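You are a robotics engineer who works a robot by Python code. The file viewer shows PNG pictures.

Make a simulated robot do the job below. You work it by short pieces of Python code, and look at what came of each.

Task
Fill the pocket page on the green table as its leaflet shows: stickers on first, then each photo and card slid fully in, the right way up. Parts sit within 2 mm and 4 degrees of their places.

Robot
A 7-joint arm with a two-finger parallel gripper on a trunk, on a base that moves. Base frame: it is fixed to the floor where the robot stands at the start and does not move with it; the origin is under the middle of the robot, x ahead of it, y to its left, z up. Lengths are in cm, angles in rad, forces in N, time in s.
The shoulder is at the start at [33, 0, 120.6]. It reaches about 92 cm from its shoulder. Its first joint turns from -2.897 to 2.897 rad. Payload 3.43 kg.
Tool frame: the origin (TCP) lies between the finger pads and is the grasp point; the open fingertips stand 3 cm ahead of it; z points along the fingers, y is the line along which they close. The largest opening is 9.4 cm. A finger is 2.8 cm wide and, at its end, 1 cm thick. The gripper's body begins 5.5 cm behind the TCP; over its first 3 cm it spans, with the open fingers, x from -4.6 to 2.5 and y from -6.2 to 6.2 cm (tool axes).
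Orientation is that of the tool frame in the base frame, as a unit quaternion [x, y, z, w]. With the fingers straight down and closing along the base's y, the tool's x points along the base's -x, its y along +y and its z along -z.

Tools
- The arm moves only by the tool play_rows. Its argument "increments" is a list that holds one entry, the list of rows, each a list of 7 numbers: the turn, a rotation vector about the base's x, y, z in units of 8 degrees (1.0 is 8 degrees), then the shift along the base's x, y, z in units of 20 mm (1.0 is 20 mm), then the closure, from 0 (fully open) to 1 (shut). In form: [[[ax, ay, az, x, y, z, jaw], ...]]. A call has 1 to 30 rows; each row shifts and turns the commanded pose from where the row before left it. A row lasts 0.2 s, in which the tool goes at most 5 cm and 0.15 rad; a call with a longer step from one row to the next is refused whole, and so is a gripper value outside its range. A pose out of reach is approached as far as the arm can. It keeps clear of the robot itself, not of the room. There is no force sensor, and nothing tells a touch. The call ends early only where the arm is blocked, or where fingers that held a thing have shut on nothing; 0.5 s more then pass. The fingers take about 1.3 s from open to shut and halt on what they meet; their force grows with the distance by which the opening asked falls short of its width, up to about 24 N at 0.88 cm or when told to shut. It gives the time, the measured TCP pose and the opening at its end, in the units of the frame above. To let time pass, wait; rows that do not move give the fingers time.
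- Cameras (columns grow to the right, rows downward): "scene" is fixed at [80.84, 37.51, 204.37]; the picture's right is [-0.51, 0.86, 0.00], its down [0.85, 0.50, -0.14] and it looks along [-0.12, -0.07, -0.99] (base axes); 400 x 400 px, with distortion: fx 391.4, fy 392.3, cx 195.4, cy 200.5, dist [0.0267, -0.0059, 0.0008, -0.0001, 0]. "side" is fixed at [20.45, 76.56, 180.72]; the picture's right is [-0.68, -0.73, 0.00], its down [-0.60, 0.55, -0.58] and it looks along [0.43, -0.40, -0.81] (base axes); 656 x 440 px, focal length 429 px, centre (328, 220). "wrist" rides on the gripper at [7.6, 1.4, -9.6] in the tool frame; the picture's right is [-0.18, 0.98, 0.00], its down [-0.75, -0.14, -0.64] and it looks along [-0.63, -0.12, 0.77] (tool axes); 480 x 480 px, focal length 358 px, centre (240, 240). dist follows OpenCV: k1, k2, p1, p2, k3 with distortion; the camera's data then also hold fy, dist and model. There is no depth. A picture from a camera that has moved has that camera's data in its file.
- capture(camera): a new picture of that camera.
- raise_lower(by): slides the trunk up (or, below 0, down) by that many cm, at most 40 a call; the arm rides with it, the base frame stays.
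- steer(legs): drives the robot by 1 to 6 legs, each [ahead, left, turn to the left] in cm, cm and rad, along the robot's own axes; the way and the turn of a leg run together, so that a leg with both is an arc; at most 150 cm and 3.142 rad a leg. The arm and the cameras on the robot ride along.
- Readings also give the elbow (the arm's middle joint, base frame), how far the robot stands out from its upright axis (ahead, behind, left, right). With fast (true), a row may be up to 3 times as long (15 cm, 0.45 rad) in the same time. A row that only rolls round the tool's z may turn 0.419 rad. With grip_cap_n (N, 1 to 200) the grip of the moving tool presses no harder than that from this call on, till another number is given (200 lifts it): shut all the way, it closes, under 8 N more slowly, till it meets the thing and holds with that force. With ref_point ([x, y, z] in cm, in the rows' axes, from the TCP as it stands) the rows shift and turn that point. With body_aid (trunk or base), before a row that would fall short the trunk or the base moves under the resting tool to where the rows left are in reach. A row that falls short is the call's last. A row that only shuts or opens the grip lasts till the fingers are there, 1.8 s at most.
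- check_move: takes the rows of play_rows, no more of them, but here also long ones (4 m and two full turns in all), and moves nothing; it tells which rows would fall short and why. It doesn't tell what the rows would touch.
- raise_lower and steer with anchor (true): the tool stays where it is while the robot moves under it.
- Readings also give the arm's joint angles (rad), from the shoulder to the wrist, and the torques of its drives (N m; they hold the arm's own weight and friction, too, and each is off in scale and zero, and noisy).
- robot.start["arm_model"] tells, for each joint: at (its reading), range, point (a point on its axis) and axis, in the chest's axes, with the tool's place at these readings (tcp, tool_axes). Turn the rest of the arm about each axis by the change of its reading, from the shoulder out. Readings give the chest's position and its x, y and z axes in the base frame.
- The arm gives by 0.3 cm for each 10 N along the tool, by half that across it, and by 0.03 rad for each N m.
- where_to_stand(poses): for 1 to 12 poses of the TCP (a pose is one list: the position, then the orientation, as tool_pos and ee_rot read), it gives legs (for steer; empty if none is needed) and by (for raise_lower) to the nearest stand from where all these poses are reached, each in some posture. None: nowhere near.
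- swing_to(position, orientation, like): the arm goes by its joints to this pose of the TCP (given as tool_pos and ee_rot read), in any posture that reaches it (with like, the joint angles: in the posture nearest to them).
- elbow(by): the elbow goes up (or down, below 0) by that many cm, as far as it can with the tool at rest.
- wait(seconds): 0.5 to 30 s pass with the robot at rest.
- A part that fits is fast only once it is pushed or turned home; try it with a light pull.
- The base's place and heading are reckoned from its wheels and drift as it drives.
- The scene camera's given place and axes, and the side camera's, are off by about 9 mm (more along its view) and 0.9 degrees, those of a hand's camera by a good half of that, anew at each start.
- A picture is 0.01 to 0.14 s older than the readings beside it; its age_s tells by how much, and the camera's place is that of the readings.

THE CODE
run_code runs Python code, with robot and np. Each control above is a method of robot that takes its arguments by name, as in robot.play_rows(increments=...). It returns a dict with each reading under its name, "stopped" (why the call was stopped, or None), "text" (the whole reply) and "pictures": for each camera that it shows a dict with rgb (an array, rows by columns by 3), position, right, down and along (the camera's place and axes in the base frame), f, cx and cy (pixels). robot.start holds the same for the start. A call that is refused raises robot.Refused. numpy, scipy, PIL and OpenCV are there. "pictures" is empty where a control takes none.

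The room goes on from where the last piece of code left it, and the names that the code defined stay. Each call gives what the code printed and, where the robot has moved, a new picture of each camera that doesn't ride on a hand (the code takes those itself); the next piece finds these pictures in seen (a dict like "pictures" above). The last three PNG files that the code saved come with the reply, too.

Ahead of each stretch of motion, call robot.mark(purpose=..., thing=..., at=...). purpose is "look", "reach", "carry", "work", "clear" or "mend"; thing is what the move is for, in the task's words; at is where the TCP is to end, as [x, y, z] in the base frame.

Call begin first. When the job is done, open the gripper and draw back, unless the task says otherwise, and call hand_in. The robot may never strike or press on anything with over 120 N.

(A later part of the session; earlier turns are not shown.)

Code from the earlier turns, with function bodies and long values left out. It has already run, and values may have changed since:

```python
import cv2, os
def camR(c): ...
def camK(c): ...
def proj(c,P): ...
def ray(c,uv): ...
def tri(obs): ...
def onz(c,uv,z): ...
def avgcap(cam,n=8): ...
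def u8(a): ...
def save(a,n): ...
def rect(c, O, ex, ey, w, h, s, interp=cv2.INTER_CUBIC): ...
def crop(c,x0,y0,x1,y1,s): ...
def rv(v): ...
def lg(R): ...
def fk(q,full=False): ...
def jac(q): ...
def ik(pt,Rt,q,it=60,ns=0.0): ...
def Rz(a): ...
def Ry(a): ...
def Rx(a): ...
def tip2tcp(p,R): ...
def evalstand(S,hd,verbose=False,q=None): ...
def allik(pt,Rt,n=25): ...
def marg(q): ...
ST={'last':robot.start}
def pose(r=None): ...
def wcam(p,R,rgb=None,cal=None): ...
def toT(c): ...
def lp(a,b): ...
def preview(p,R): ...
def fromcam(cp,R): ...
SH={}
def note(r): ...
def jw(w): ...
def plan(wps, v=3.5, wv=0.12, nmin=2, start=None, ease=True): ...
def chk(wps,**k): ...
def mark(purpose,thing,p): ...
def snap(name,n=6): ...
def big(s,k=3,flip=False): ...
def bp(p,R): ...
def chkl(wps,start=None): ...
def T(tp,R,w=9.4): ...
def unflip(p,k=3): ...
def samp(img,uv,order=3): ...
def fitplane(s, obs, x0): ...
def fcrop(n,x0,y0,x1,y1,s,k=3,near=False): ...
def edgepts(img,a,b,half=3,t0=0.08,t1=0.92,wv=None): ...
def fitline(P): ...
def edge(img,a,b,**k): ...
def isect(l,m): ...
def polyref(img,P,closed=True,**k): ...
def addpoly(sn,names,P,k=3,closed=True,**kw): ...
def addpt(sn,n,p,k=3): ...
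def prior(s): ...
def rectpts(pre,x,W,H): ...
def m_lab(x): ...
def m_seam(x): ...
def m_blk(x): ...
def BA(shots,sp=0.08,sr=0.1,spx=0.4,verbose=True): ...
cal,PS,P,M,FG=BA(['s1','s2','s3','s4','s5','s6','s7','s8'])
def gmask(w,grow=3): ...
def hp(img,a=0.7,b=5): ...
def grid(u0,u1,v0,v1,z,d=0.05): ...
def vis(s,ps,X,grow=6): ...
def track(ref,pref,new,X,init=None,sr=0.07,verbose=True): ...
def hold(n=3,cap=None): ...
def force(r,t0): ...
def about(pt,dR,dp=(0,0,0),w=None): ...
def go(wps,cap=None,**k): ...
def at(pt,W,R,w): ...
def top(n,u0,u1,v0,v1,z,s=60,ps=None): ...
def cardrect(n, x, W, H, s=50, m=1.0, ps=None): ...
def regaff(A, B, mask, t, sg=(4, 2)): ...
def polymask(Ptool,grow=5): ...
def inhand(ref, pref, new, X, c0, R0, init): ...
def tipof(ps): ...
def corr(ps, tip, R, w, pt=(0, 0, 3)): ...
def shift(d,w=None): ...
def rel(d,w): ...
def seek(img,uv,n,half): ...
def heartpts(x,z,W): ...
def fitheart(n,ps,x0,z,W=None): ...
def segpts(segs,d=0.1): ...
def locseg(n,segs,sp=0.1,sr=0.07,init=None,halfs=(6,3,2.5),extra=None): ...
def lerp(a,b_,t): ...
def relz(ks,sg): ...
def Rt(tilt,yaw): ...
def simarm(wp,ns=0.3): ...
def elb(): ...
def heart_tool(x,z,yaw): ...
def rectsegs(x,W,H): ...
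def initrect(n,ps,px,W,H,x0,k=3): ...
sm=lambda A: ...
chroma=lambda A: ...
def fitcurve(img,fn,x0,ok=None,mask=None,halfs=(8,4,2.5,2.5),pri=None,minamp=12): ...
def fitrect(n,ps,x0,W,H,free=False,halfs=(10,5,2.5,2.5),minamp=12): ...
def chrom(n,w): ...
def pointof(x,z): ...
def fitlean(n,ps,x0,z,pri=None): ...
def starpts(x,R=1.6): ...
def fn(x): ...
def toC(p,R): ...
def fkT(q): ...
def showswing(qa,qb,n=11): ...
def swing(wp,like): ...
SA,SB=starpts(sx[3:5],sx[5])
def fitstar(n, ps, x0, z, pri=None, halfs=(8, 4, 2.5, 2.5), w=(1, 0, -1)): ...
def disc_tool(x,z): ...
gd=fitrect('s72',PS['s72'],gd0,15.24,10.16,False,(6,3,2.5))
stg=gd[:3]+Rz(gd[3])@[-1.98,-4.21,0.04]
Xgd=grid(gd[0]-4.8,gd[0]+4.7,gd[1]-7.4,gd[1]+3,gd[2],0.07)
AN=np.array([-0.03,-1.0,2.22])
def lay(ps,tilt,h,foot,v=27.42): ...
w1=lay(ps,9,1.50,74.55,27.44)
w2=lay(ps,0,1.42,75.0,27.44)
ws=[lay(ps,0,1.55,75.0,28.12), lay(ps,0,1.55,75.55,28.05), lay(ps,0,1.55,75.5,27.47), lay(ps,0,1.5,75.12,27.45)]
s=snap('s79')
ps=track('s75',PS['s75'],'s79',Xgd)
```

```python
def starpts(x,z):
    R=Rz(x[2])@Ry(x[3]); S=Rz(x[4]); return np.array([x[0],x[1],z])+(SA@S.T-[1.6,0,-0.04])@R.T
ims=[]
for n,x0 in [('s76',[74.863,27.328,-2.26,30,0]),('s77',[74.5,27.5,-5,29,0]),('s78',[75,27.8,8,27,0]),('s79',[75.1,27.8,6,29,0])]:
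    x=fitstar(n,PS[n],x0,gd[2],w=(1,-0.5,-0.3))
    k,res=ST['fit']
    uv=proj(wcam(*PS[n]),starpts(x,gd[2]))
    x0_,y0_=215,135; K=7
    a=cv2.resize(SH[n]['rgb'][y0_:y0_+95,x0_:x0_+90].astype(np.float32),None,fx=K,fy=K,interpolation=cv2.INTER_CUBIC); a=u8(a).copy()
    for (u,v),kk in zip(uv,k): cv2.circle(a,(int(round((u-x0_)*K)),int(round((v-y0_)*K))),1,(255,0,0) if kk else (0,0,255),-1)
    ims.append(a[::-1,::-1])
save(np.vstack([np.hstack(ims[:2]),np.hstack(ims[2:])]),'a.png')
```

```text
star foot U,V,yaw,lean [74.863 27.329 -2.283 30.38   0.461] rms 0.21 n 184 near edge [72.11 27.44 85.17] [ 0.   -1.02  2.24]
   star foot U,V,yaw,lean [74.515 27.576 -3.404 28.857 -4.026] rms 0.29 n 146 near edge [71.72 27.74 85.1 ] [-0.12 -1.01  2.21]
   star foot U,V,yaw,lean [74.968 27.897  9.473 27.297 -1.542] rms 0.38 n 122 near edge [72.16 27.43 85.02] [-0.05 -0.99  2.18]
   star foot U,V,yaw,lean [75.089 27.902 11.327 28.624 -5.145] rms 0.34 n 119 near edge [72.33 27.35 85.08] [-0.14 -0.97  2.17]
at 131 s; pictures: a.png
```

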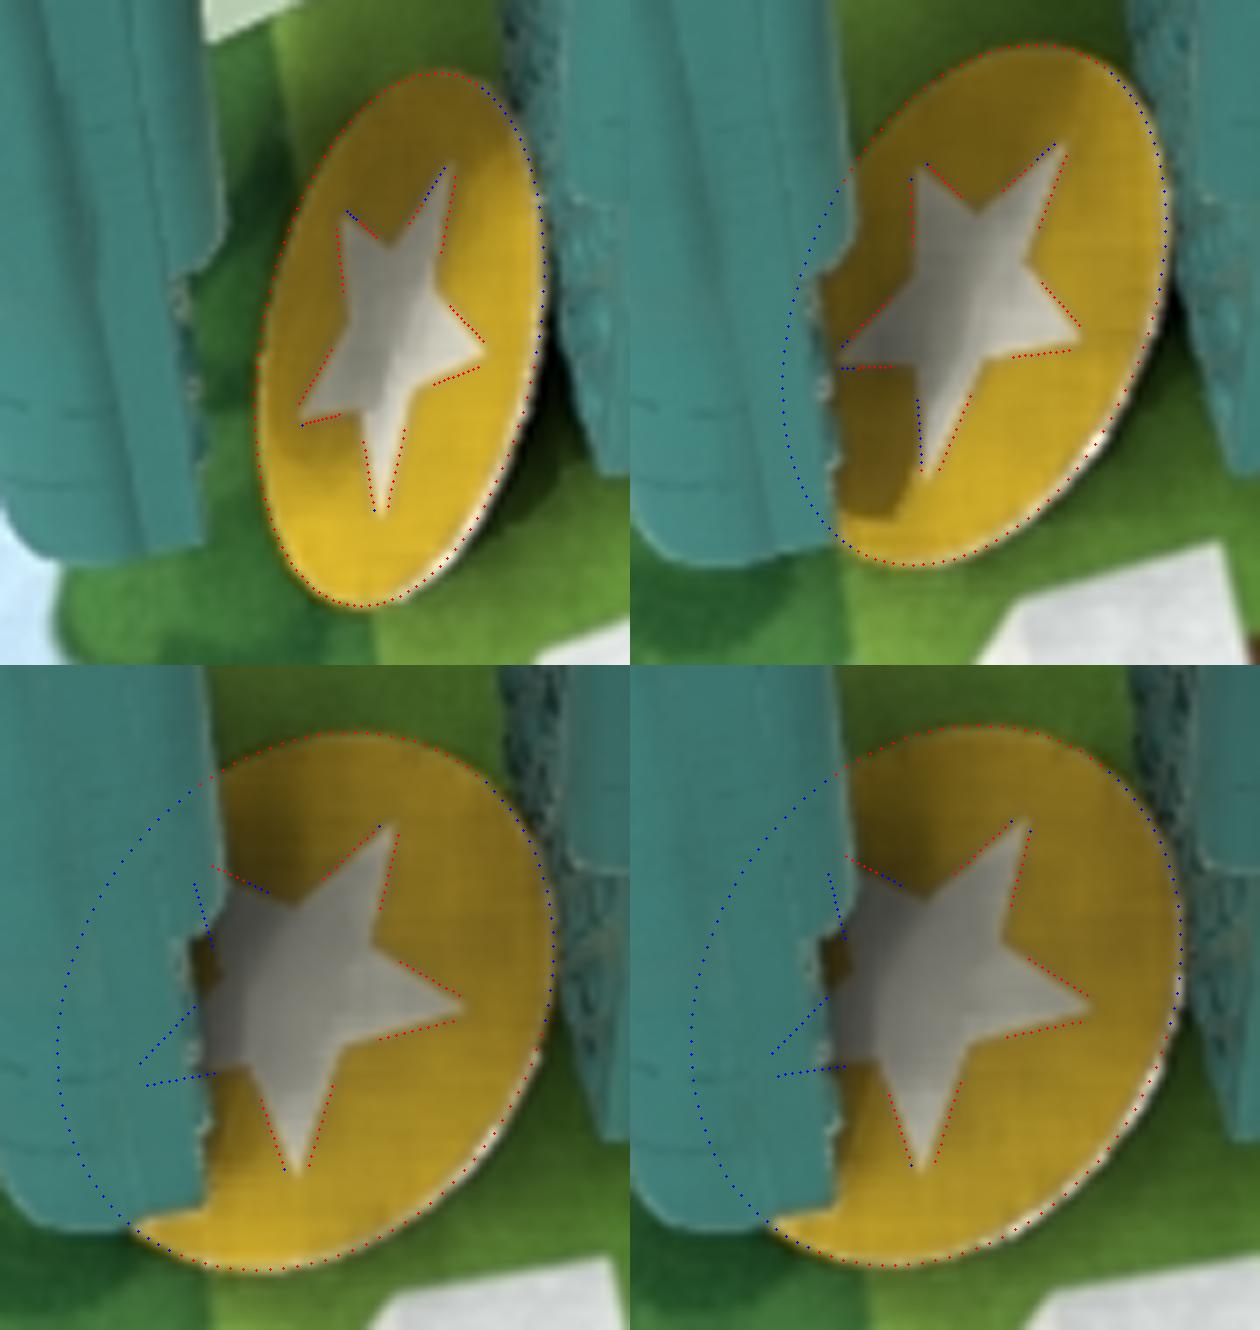

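```python
ps=PS['s79']
ws=[lay(ps,0,1.65,75.1,28.45), lay(ps,0,1.65,75.15,28.47), lay(ps,0,1.65,75.9,28.45)]
mark('carry','star sticker',ws[-1][0])
rows1,e1=plan(ws[:1],v=0.4,nmin=3); rows2,e2=plan(ws[2:],v=0.25,nmin=4,start=e1)
def play(rows,e,cap=None):
    kw={} if cap is None else {'grip_cap_n':cap}
    for i in range(0,len(rows),30):
        r=robot.play_rows(increments=[rows[i:i+30]],**kw)
        if r['stopped']:
            ST['cmd']=pose(r)+(e[2],); note(r); raise RuntimeError('stopped')
    ST['cmd']=e; return note(r)
r=play(rows1+rows2,e2)
def starrep(n,x0):
    x=fitstar(n,PS[n],x0,gd[2],w=(1,-0.5,-0.3),halfs=(10,6,4,2.5,2.5))
    R=Rz(x[2])@Ry(x[3]); f=np.array([x[0],x[1],gd[2]]); c=f+R@[-1.6,0,0]; d=R@Rz(x[4])@[1.6,0,0]
    cf=f+Rz(x[2])@[-1.6,0,0]
    print('   top',(c+d).round(2),'bottom',(c-d).round(2),'flat centre err',(cf-stg)[:2].round(3),'yaw err %.2f'%(x[2]+x[4]-0.35),'anchor',(PS[n][0]+PS[n][1]@AN).round(2)); return x
s=snap('s80'); ps=track('s75',PS['s75'],'s80',Xgd)
x=starrep('s80',[75.8,27.6,-17,30,0])
save(big(s,2,True),'a.png')
```

```text
t 133.1 tip [74.27 28.47 84.23] w 2.02 stop None err [-0.03 -0.07 -0.11] rot [-0.11  0.08 -0.08]
   q [-2.063, 1.791, 2.161, 1.799, -1.677, -0.948, 1.532] tq [0.14, 20.34, -6.91, 0.21, -1.02, 0.09, 0.1] chest [45.9, 13.89, 120.54]
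   cam in tool [ 7.6   1.47 -9.7 ] [-0.08  0.03  0.08]
   track s80 tip [74.192 28.456 84.412] vs cmd [-0.113 -0.088  0.073] [-0.33  0.33  0.02] rms 9.2 n 9385
   star foot U,V,yaw,lean [75.899 28.18  -0.129 31.582 -9.178] rms 0.26 n 112 near edge [73.17 28.19 85.23] [-0.26 -1.02  2.18]
   top [75.88 27.92 83.56] bottom [73.19 28.44 85.22] flat centre err [0.878 0.725] yaw err -9.66 anchor [73.19 28.42 85.19]
at 133 s; pictures: scene, side, a.png
```

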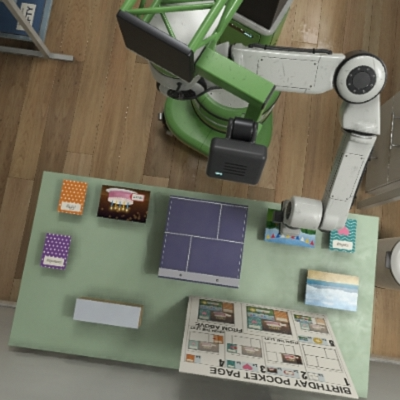

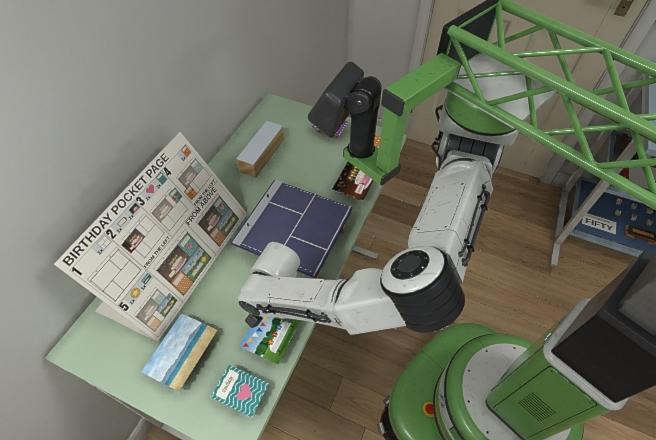

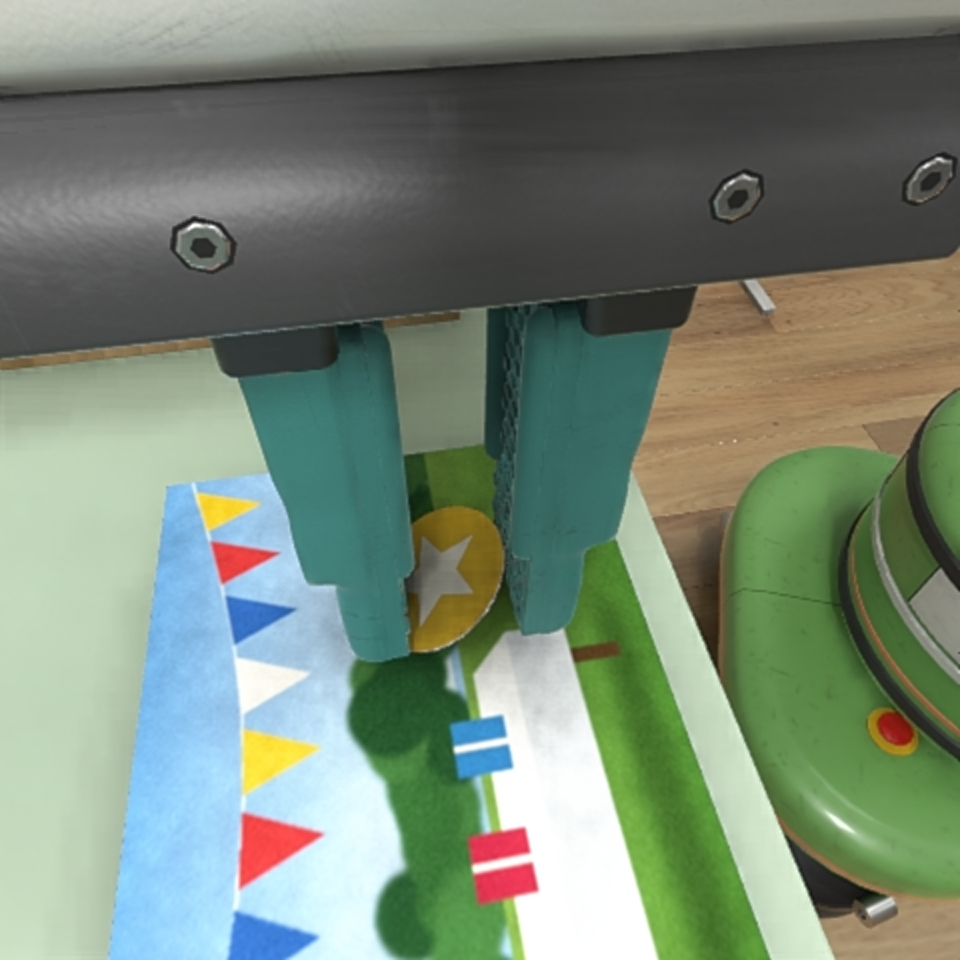

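```python
ps=PS['s80']
ws=[lay(ps,0,1.62,75.85,27.45), lay(ps,0,1.6,75.35,27.15)]
mark('carry','star sticker',ws[-1][0])
r=go(ws,v=0.35,nmin=5)
s=snap('s81'); ps=track('s79',PS['s79'],'s81',Xgd); ps=track('s75',PS['s75'],'s81',Xgd)
x=starrep('s81',[75.3,27.6,10,30,0])
save(big(s,2,True),'a.png')
```

```text
t 134.6 tip [73.64 27.23 84.28] w 2.02 stop None err [-0.06 -0.03 -0.02] rot [-0.26 -0.18  0.07]
   q [-2.063, 1.808, 2.176, 1.848, -1.662, -0.925, 1.487] tq [-0.47, 20.16, -6.77, 0.46, -0.91, 0.17, 0.09] chest [45.9, 13.88, 120.51]
   cam in tool [ 7.49  1.4  -9.67] [0.19 0.14 0.03]
   track s81 tip [73.51  27.181 84.289] vs cmd [-0.182 -0.093 -0.009] [ 0.01 -0.48  0.18] rms 8.8 n 12072
   track s81 tip [73.521 27.18  84.331] vs cmd [-0.171 -0.093  0.032] [-0.29  0.01  0.21] rms 4.2 n 10598
   star foot U,V,yaw,lean [75.242 27.678 11.189 30.171 -1.108] rms 0.33 n 122 near edge [72.53 27.14 85.16] [-0.03 -0.99  2.17]
   top [75.25 27.65 83.55] bottom [72.52 27.17 85.16] flat centre err [ 0.251 -0.091] yaw err 9.73 anchor [72.52 27.14 85.11]
at 135 s; pictures: scene, side, a.png
```

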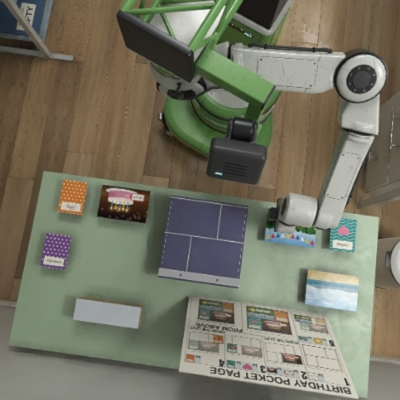

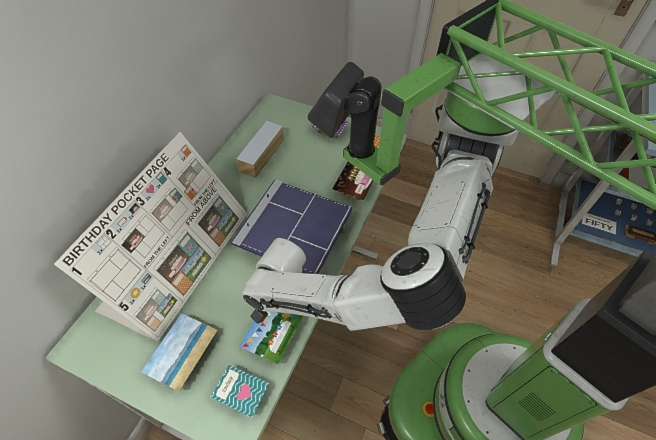

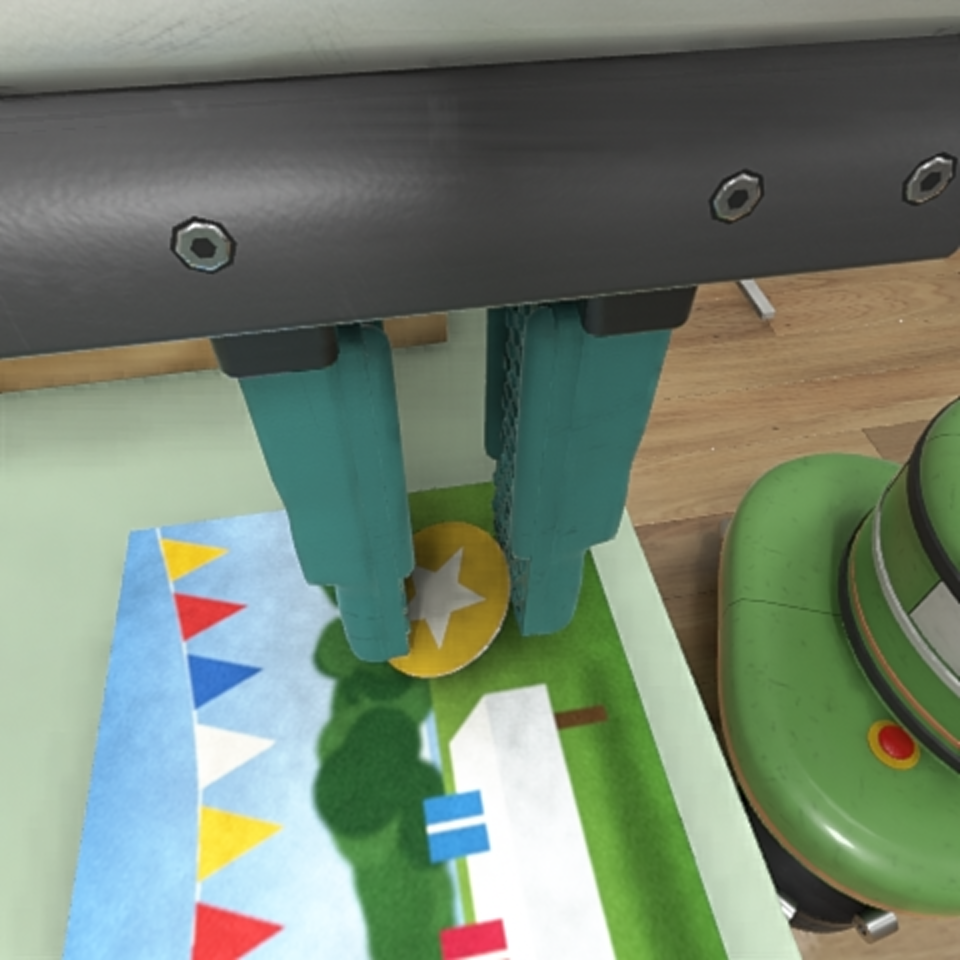

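```python
ps=PS['s81']
w1=lay(ps,0,1.55,74.98,27.0); w2=lay(ps,0,1.5,74.98,27.42)
mark('carry','star sticker',w2[0])
rows1,e1=plan([w1],v=0.3,nmin=3); rows2,e2=plan([w2],v=0.25,nmin=3,start=e1)
r=play(rows1+[[0,0,0,0,0,0,jw(2.0)]]+rows2,e2)
s=snap('s82'); ps=track('s75',PS['s75'],'s82',Xgd)
x=starrep('s82',[75.0,27.5,2,28,0])
save(big(s,2,True),'a.png')
```

```text
t 136.3 tip [73.26 27.6  84.32] w 2.02 stop None err [-0.07  0.04  0.08] rot [ 0.19 -0.08  0.11]
   q [-2.068, 1.81, 2.178, 1.848, -1.658, -0.929, 1.496] tq [0.21, 19.14, -6.57, -0.11, -1.05, 0.01, 0.12] chest [45.9, 13.89, 120.51]
   cam in tool [ 7.44  1.48 -9.5 ] [-0.01 -0.03  0.07]
   track s82 tip [73.156 27.447 84.283] vs cmd [-0.168 -0.103  0.044] [-0.    0.1   0.13] rms 4.0 n 10943
   star foot U,V,yaw,lean [74.939 27.683  7.529 29.148 -3.916] rms 0.30 n 122 near edge [72.17 27.32 85.11] [-0.12 -0.99  2.17]
   top [74.95 27.57 83.55] bottom [72.16 27.43 85.11] flat centre err [-0.068  0.015] yaw err 3.26 anchor [72.16 27.41 85.06]
at 137 s; pictures: scene, side, a.png
```

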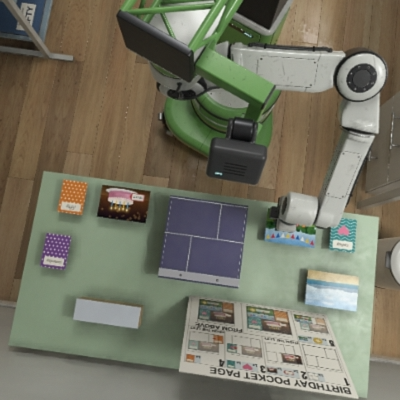

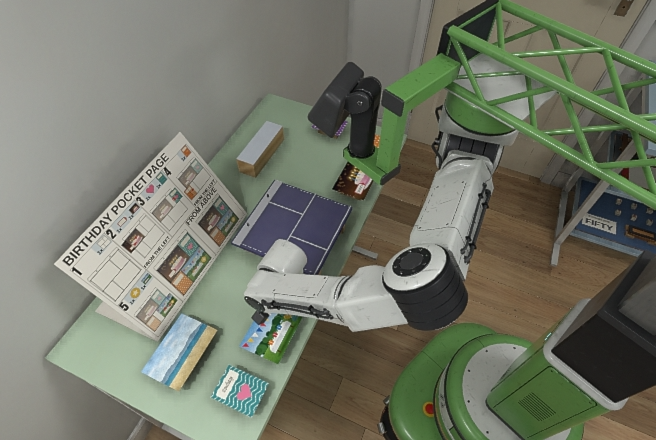

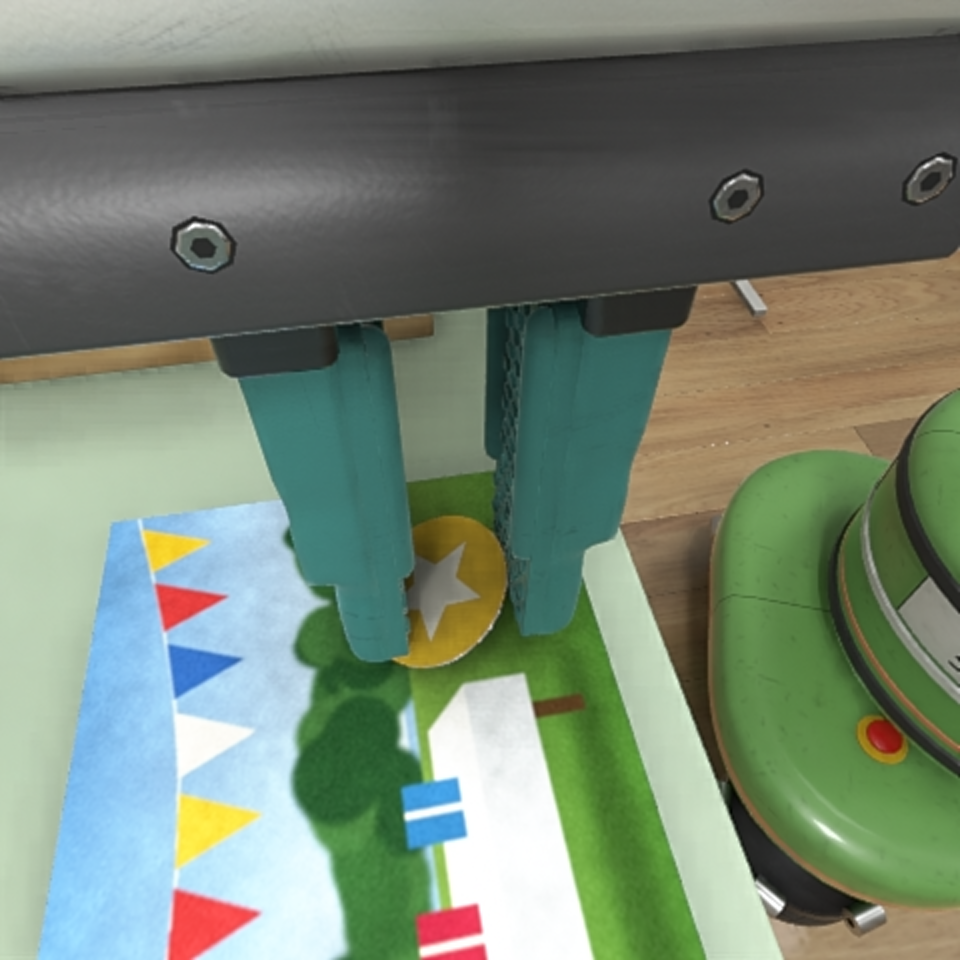

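```python
ps=PS['s82']
ws=[lay(ps,0,1.6,74.97,28.1), lay(ps,0,1.6,75.5,28.1), lay(ps,0,1.6,75.45,27.25), lay(ps,0,1.52,74.97,27.05), lay(ps,0,1.47,74.97,27.43)]
mark('carry','star sticker',ws[-1][0])
rows=[]; e=None
for w in ws:
    rr,e=plan([w],v=0.4,nmin=2,start=e); rows+=rr
r=play(rows,e)
s=snap('s83'); ps=track('s75',PS['s75'],'s83',Xgd)
x=starrep('s83',[75.0,27.5,2,28,0])
save(big(s,2,True),'a.png')
```

```text
t 139.2 tip [73.25 27.61 84.25] w 2.02 stop None err [-0.04  0.04  0.05] rot [-0.1   0.04  0.02]
   q [-2.079, 1.799, 2.169, 1.841, -1.663, -0.939, 1.515] tq [-0.21, 19.6, -6.85, 0.19, -1.07, 0.06, 0.2] chest [45.9, 13.89, 120.51]
   cam in tool [ 7.54  1.35 -9.66] [-0.09 -0.02  0.18]
   track s83 tip [73.08  27.583 84.308] vs cmd [-0.215  0.014  0.111] [-0.26  0.2   0.  ] rms 4.3 n 10928
   star foot U,V,yaw,lean [74.868 27.647  3.674 29.219 -3.074] rms 0.29 n 126 near edge [72.08 27.47 85.11] [-0.12 -1.    2.2 ]
   top [74.87 27.56 83.55] bottom [72.08 27.55 85.11] flat centre err [-0.15   0.086] yaw err 0.25 anchor [72.08 27.55 85.09]
at 139 s; pictures: scene, side, a.png
```

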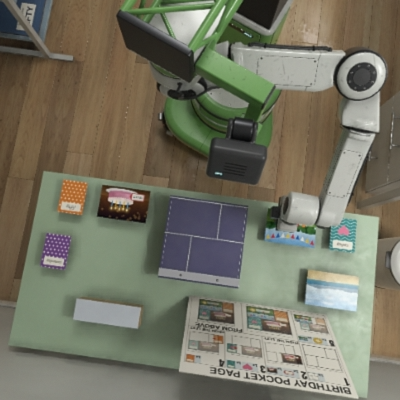

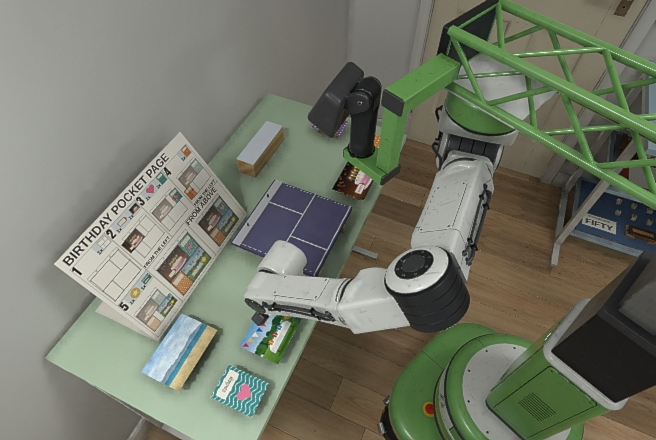

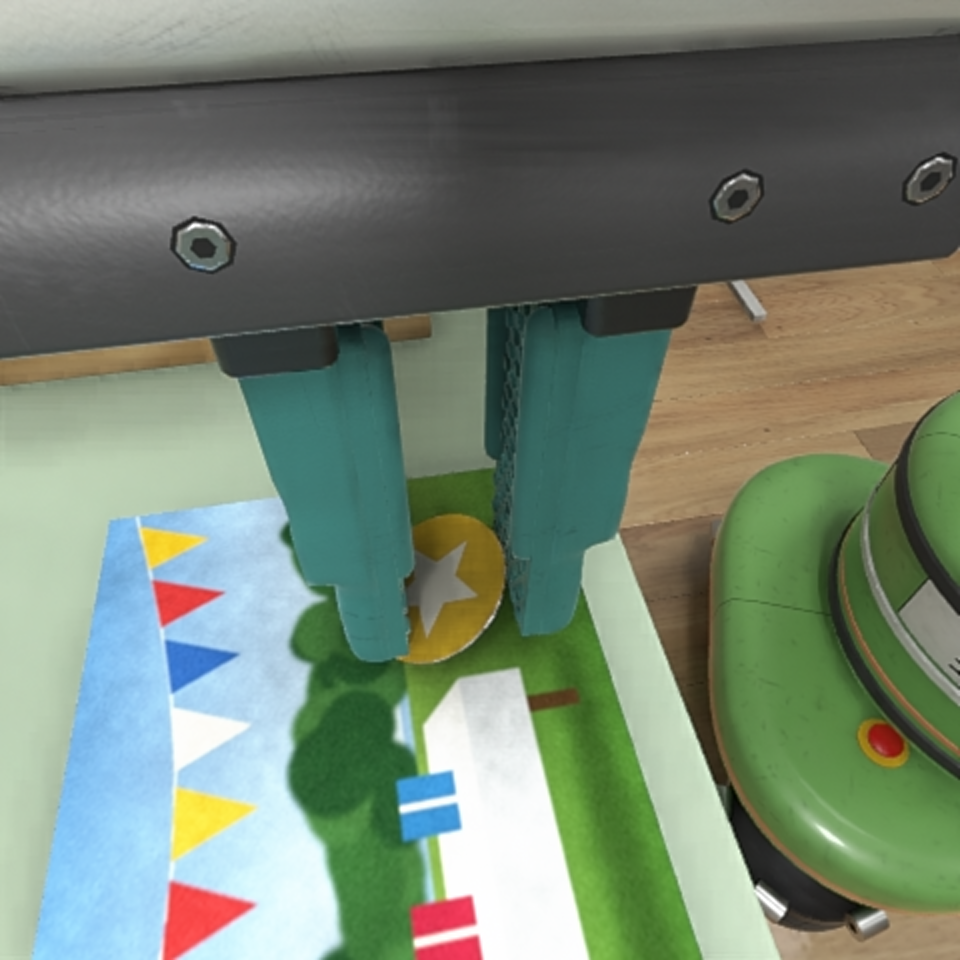

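```python
ps=PS['s83']; tq0=np.array(r['joint torques'])
w1=lay(ps,0,1.3,75.0,27.47)
mark('work','star sticker',w1[0])
r=go([w1],v=0.15,nmin=3)
s=snap('s84'); ps=track('s75',PS['s75'],'s84',Xgd)
x=starrep('s84',[75.0,27.6,2,25,0]); print(force(r,tq0))
save(big(s,2,True),'a.png')
```

```text
t 140.0 tip [73.21 27.57 83.97] w 2.02 stop None err [-0.07  0.06  0.01] rot [ 0.21  0.1  -0.1 ]
   q [-2.072, 1.798, 2.175, 1.843, -1.648, -0.934, 1.496] tq [-0.37, 20.37, -6.3, 0.12, -0.83, 0.14, 0.06] chest [45.91, 13.88, 120.51]
   cam in tool [ 7.52  1.6  -9.49] [0.03 0.05 0.18]
   track s84 tip [73.169 27.483 84.031] vs cmd [-0.122 -0.009  0.07 ] [ 0.01  0.29 -0.13] rms 4.3 n 10842
   star foot U,V,yaw,lean [75.102 27.633  4.887 22.984 -2.522] rms 0.29 n 111 near edge [72.17 27.38 84.8 ] [-0.09 -1.    2.23]
   top [75.11 27.56 83.55] bottom [72.16 27.45 84.8 ] flat centre err [0.087 0.038] yaw err 2.02 anchor [72.17 27.45 84.81]
(array([-0. , -0.9,  1.1]), array([ 0.2,  2.2,  1.2,  1.3,  0.2,  1.1, -2.8]))
at 140 s; pictures: scene, side, a.png
```

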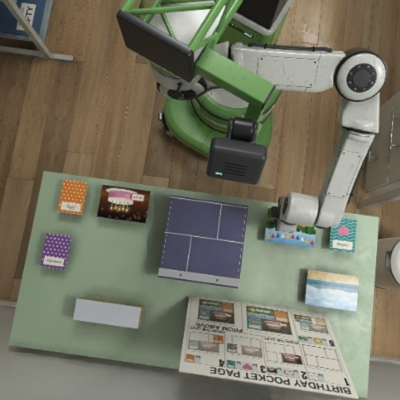

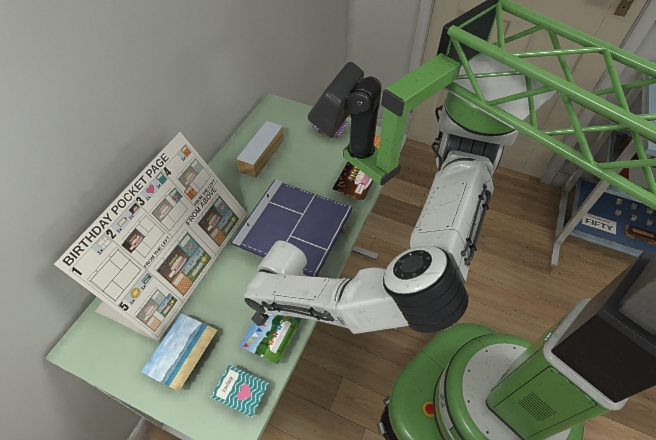

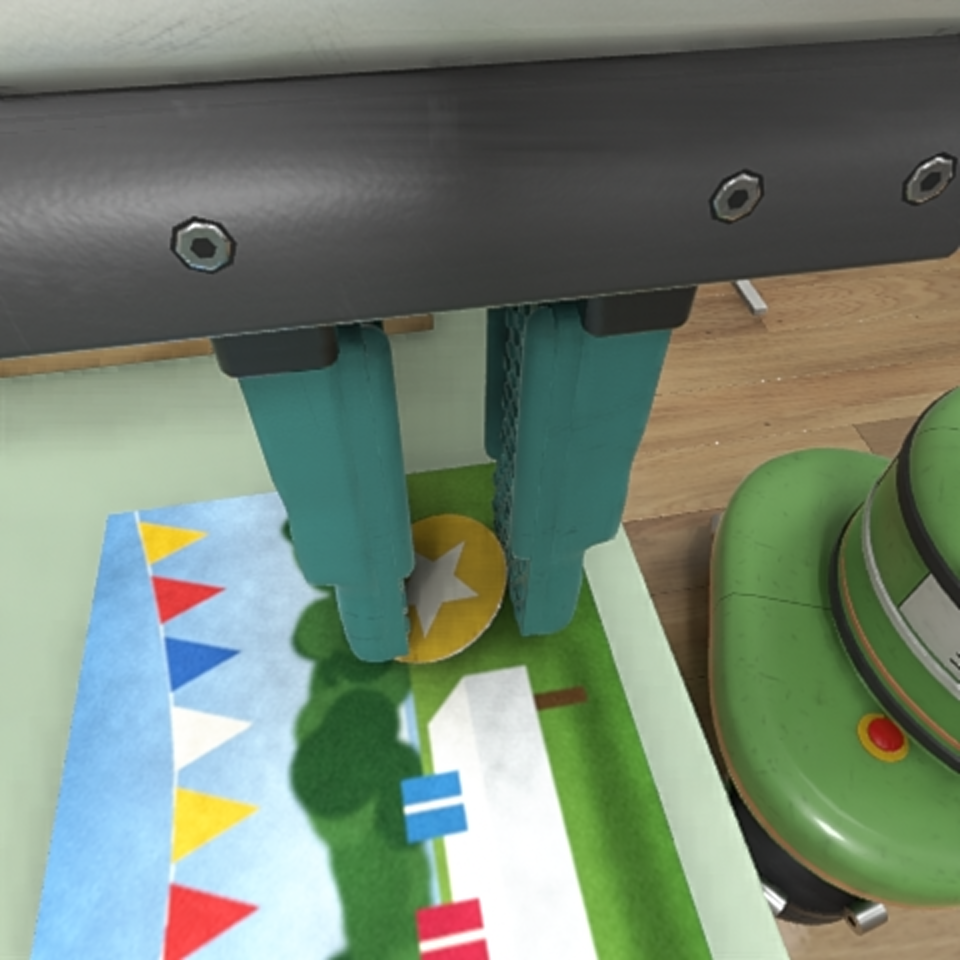

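```python
r=go([shift([-0.14,0.03,-0.02])],v=0.15,nmin=2)
s=snap('s85'); ps=track('s75',PS['s75'],'s85',Xgd)
x=starrep('s85',[75.0,27.6,2,24,0]); print(force(r,tq0))
```

```text
t 140.5 tip [73.15 27.63 83.83] w 2.02 stop None err [ 0.01  0.1  -0.11] rot [ 0.21  0.1  -0.1 ]
   q [-2.073, 1.799, 2.175, 1.845, -1.646, -0.934, 1.496] tq [-0.66, 19.35, -6.32, 0.4, -0.87, 0.23, 0.13] chest [45.9, 13.89, 120.51]
   cam in tool [ 7.58  1.45 -9.66] [ 0.04 -0.05  0.14]
   track s85 tip [73.033 27.492 83.996] vs cmd [-0.118 -0.03   0.055] [ 0.02  0.3  -0.11] rms 4.3 n 10784
   star foot U,V,yaw,lean [74.988 27.585  2.878 22.385 -1.169] rms 0.30 n 112 near edge [72.03 27.44 84.77] [-0.05 -1.    2.23]
   top [74.99 27.55 83.55] bottom [72.03 27.47 84.77] flat centre err [-0.031  0.046] yaw err 1.36 anchor [72.03 27.45 84.78]
(array([-0.4, -0.4,  2.2]), array([-1.6,  0.8,  0.3,  1.6,  0.4,  1.1, -1.4]))
at 141 s; pictures: scene, side
```

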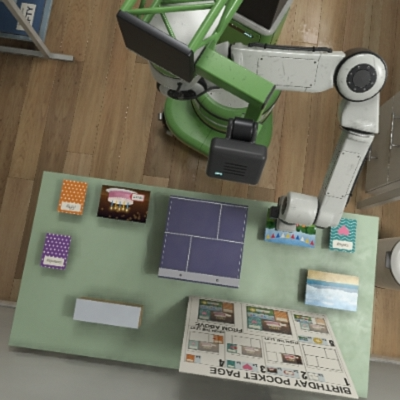

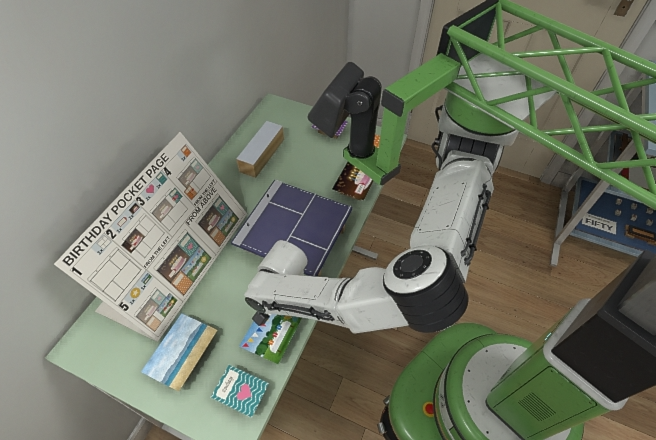

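```python
r=go([shift([0.0,0.0,-0.22])],v=0.1,nmin=3)
s=snap('s86'); ps=track('s75',PS['s75'],'s86',Xgd)
x=starrep('s86',[75.0,27.6,2,22,0]); print(force(r,tq0))
save(big(s,2,True),'a.png')
```

```text
t 141.6 tip [72.96 27.57 83.93] w 2.03 stop None err [-0.18  0.04  0.21] rot [ 0.21  0.1  -0.1 ]
   q [-2.072, 1.799, 2.182, 1.845, -1.646, -0.927, 1.496] tq [-0.52, 18.48, -6.03, 0.81, -0.67, 0.36, 0.17] chest [45.92, 13.83, 120.66]
   cam in tool [ 7.56  1.48 -9.55] [ 0.02 -0.04  0.32]
   track s86 tip [72.973 27.492 83.895] vs cmd [-0.178 -0.03   0.174] [ 0.    0.29 -0.12] rms 4.1 n 10822
   star foot U,V,yaw,lean [74.982 27.6    3.035 18.417 -1.276] rms 0.28 n 109 near edge [71.95 27.44 84.56] [-0.05 -1.02  2.33]
   top [74.98 27.56 83.55] bottom [71.95 27.47 84.56] flat centre err [-0.036  0.057] yaw err 1.41 anchor [71.97 27.45 84.68]
(array([-1. , -0.3,  4.7]), array([-1.9,  0.6, -0.4,  3.2,  1.7,  0.9, -0.6]))
at 142 s; pictures: scene, side, a.png
```

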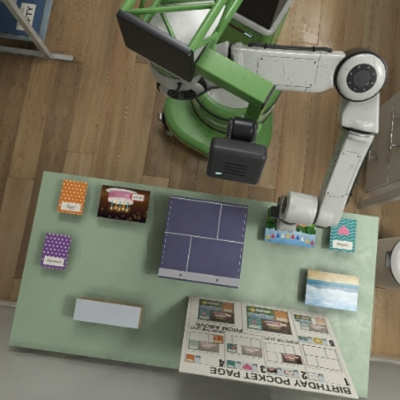

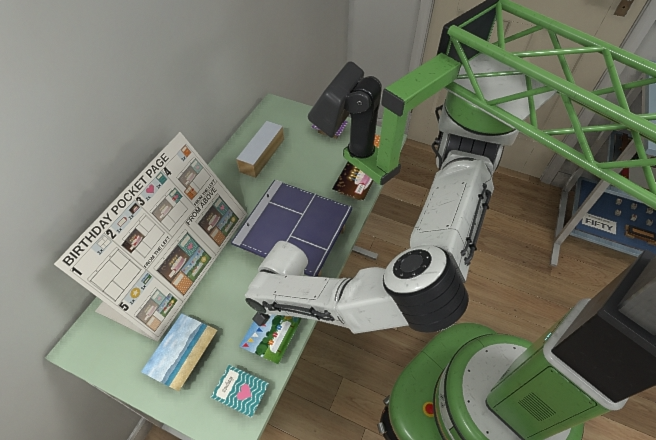

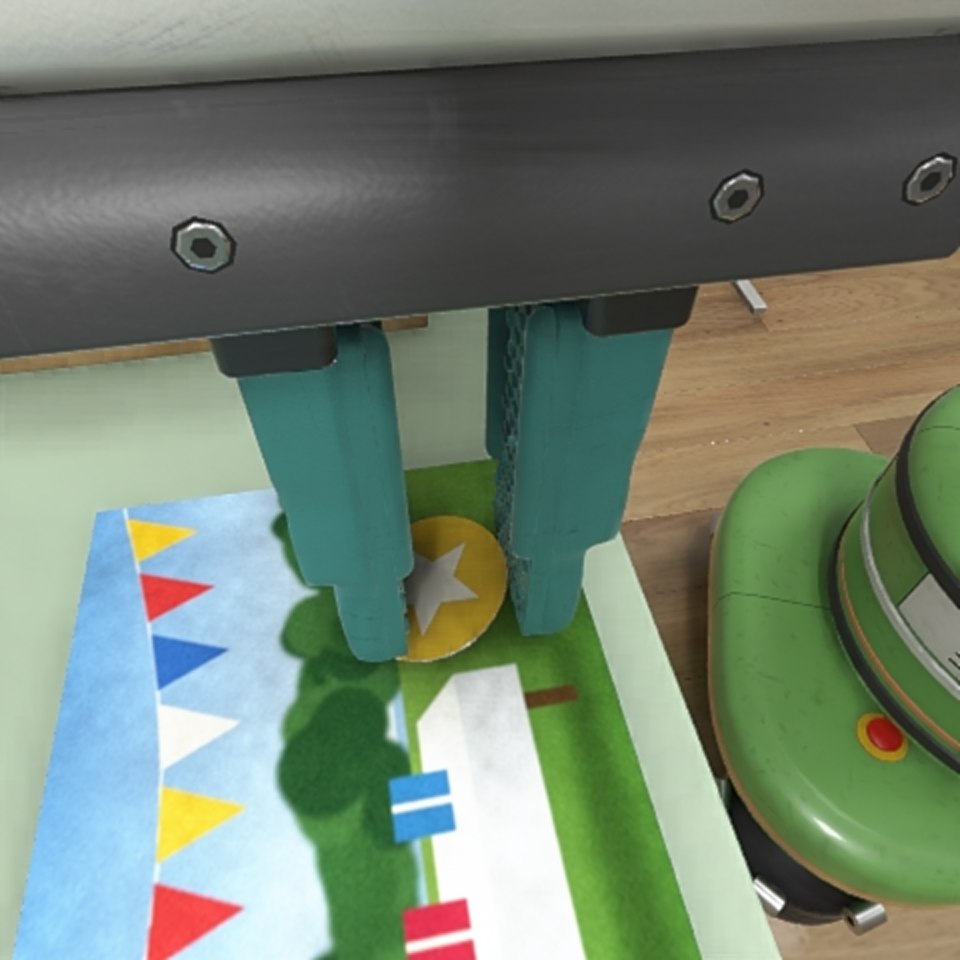

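```python
r=go([shift([-0.19,0.0,-0.1],2.4)],cap=20,v=0.1,nmin=3)
s=snap('s87'); ps=track('s75',PS['s75'],'s87',Xgd)
x=starrep('s87',[75.0,27.6,2,10,0]); print(force(r,tq0))
save(big(s,2,True),'a.png')
```

```text
t 142.8 tip [72.79 27.42 83.52] w 2.36 stop None err [-0.16 -0.11 -0.1 ] rot [ 0.06  0.14 -0.2 ]
   q [-2.075, 1.796, 2.185, 1.847, -1.641, -0.923, 1.496] tq [0.13, 19.79, -7.04, 0.25, -1.0, 0.05, 0.14] chest [45.93, 13.84, 120.65]
   cam in tool [ 7.74  1.55 -9.76] [-0.11 -0.02  0.11]
   track s87 tip [72.796 27.485 83.679] vs cmd [-0.165 -0.037  0.058] [-0.04  0.27 -0.11] rms 4.0 n 10763
   star foot U,V,yaw,lean [ 74.497  28.693  46.916   1.163 -45.01 ] rms 0.22 n 137 near edge [72.31 26.36 83.62] [-1.13 -0.49  3.06]
   top [75.   27.58 83.56] bottom [71.8  27.47 83.61] flat centre err [-0.017  0.066] yaw err 1.56 anchor [71.8  27.45 84.46]
(array([-0.1, -0.2, -0.3]), array([ 1.1,  0.1, -0.3,  0.6,  0.8, -0.5, -1.2]))
at 143 s; pictures: scene, side, a.png
```

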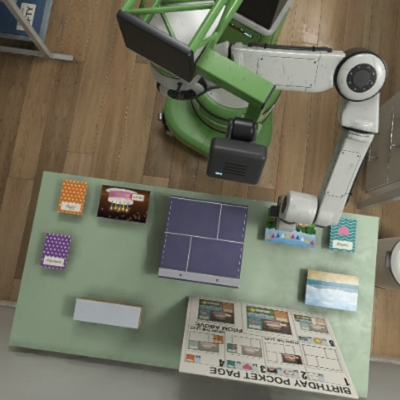

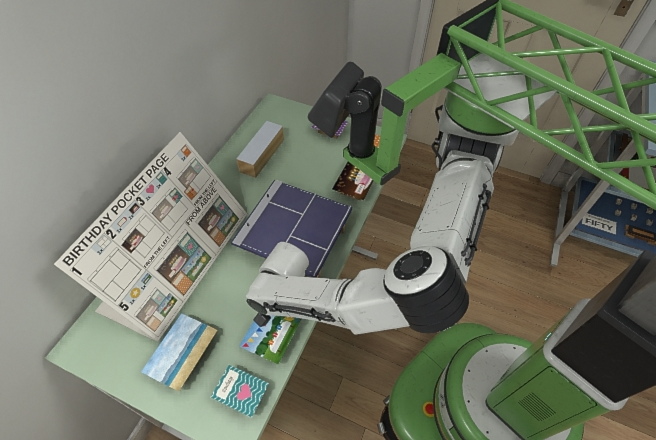

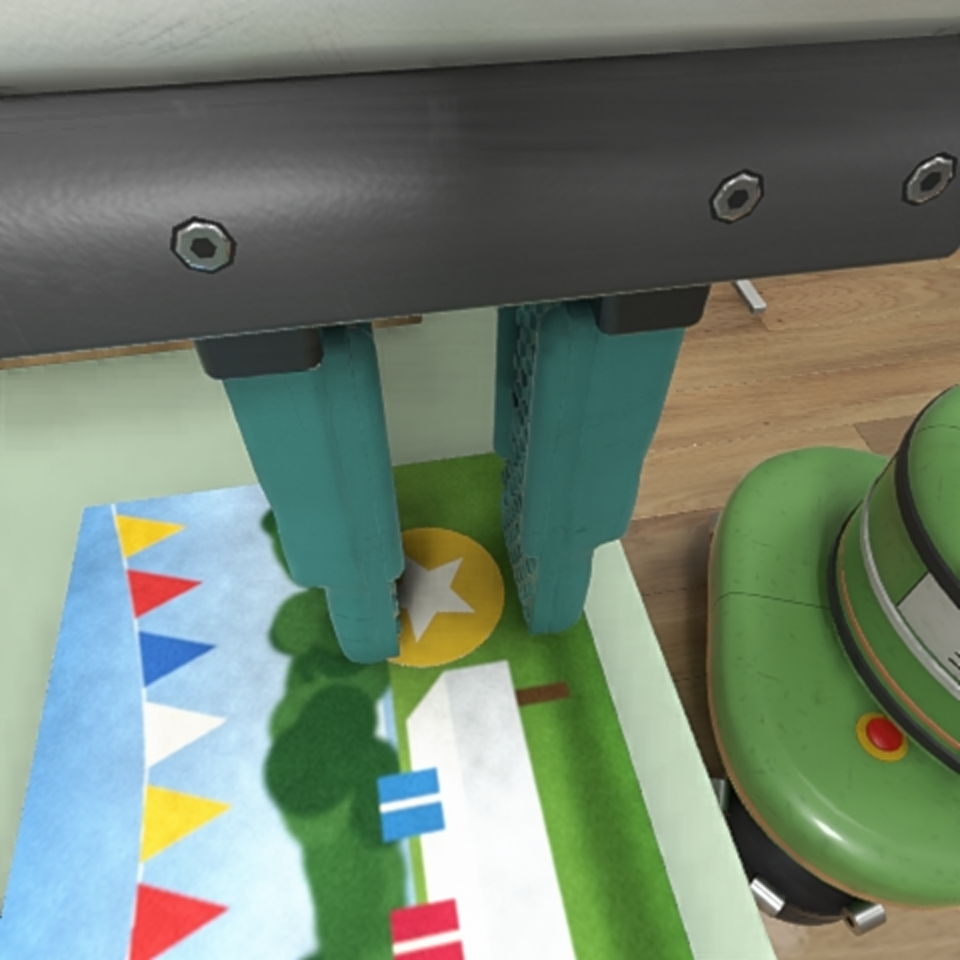

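```python
ps=PS['s87']
w1=corr(ps,[72.82,27.5,84.2],Rt(0,0.35),2.4); w2=corr(ps,[73.40,27.52,84.35],Rt(0,0.35),0.0)
mark('work','star sticker',w2[0])
r=go([w1,w2],v=0.4,nmin=4)
s=snap('s88'); ps=track('s75',PS['s75'],'s88',Xgd)
tq0=np.array(r['joint torques'])
x=starrep('s88',[75.0,27.58,2,0,0])
save(big(s,2,True),'a.png')
```

```text
t 144.6 tip [73.51 27.6  84.3 ] w 0.01 stop None err [-0.05  0.05  0.01] rot [-0.07  0.11  0.1 ]
   q [-2.072, 1.801, 2.168, 1.838, -1.663, -0.941, 1.503] tq [-0.2, 19.18, -6.7, 0.25, -0.87, 0.19, 0.13] chest [45.93, 13.84, 120.65]
   cam in tool [ 7.39  1.47 -9.71] [0.01 0.14 0.3 ]
   track s88 tip [73.399 27.496 84.384] vs cmd [-0.166 -0.062  0.093] [-0.12  0.27  0.06] rms 3.8 n 10927
   star foot U,V,yaw,lean [ 74.157  28.94   62.725  -3.466 -58.733] rms 0.08 n 38 near edge [72.69 26.1  83.36] [-1.39 -0.72  4.03]
   top [75.02 27.63 83.51] bottom [71.83 27.41 83.4 ] flat centre err [0.003 0.059] yaw err 3.64 anchor [72.4  27.46 85.16]
at 145 s; pictures: scene, side, a.png
```

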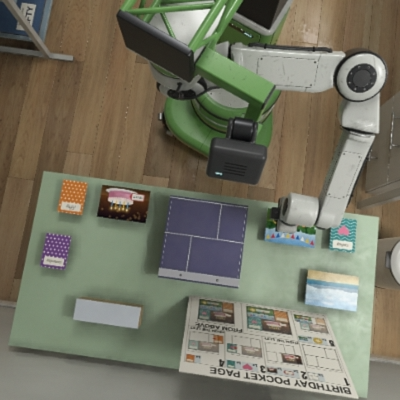

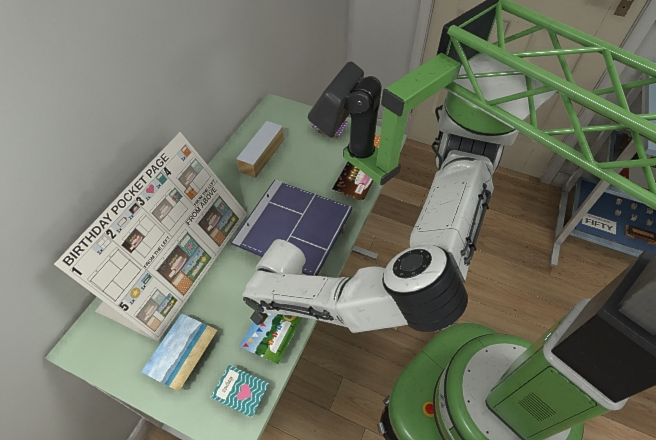

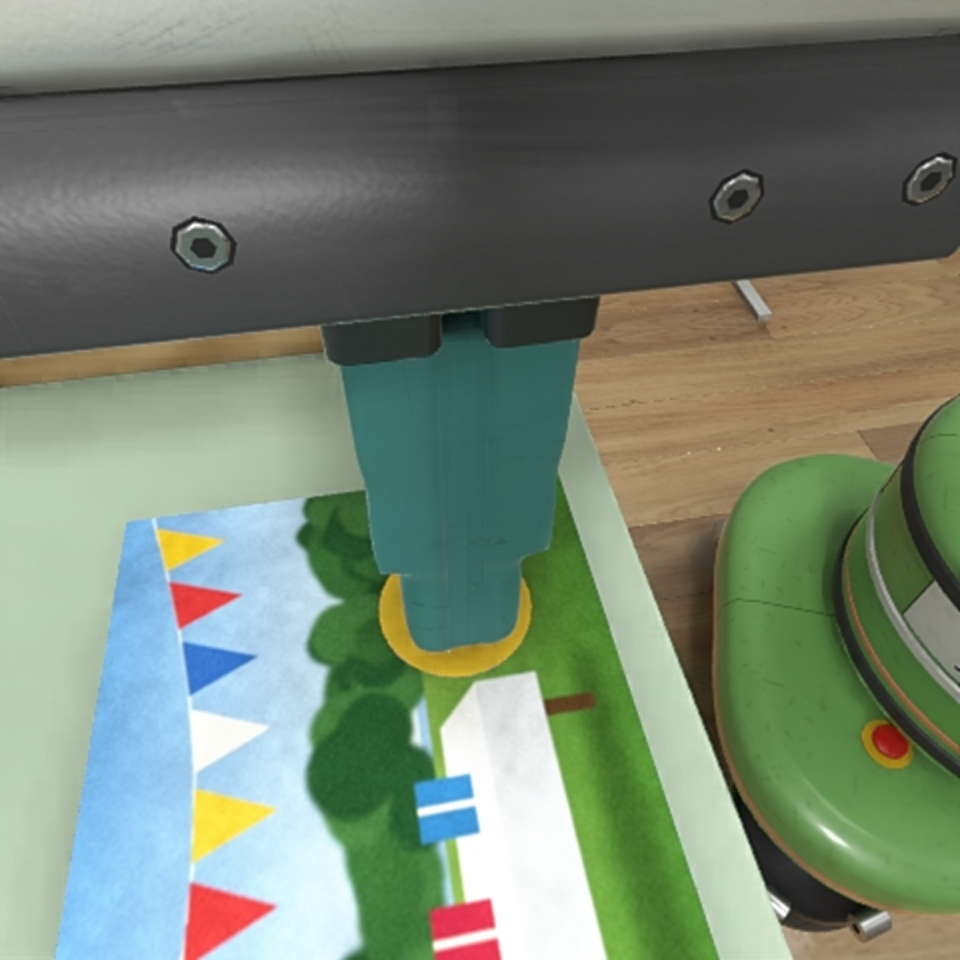

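```python
w1=shift([0,0,-(84.384-83.66)-0.72])
mark('work','star sticker',w1[0])
rows,e=plan([w1],v=0.3,nmin=5); r=play(rows+[[0,0,0,0,0,0,jw(0.0)]]*5,e)
print(force(r,tq0))
s=snap('s89'); ps=track('s75',PS['s75'],'s89',Xgd)
save(big(s,2,True),'a.png')
```

```text
t 147.1 tip [73.54 27.55 83.6 ] w 0.01 stop None err [-0.01  0.    0.75] rot [-0.07  0.11  0.19]
   q [-2.058, 1.792, 2.19, 1.827, -1.656, -0.92, 1.497] tq [-0.23, 15.09, -2.7, -0.31, 0.18, 0.51, 0.17] chest [45.9, 13.81, 120.71]
(array([-1.4, -1.4, 15.9]), array([-0.3,  0.6,  0.3,  0.5, -0. ,  0.4,  0.8]))
   cam in tool [ 7.55  1.43 -9.5 ] [0.1  0.04 0.16]
   track s89 tip [73.367 27.474 83.57 ] vs cmd [-0.197 -0.083  0.722] [-0.16  0.33  0.11] rms 4.3 n 10838
at 147 s; pictures: scene, side, a.png
```

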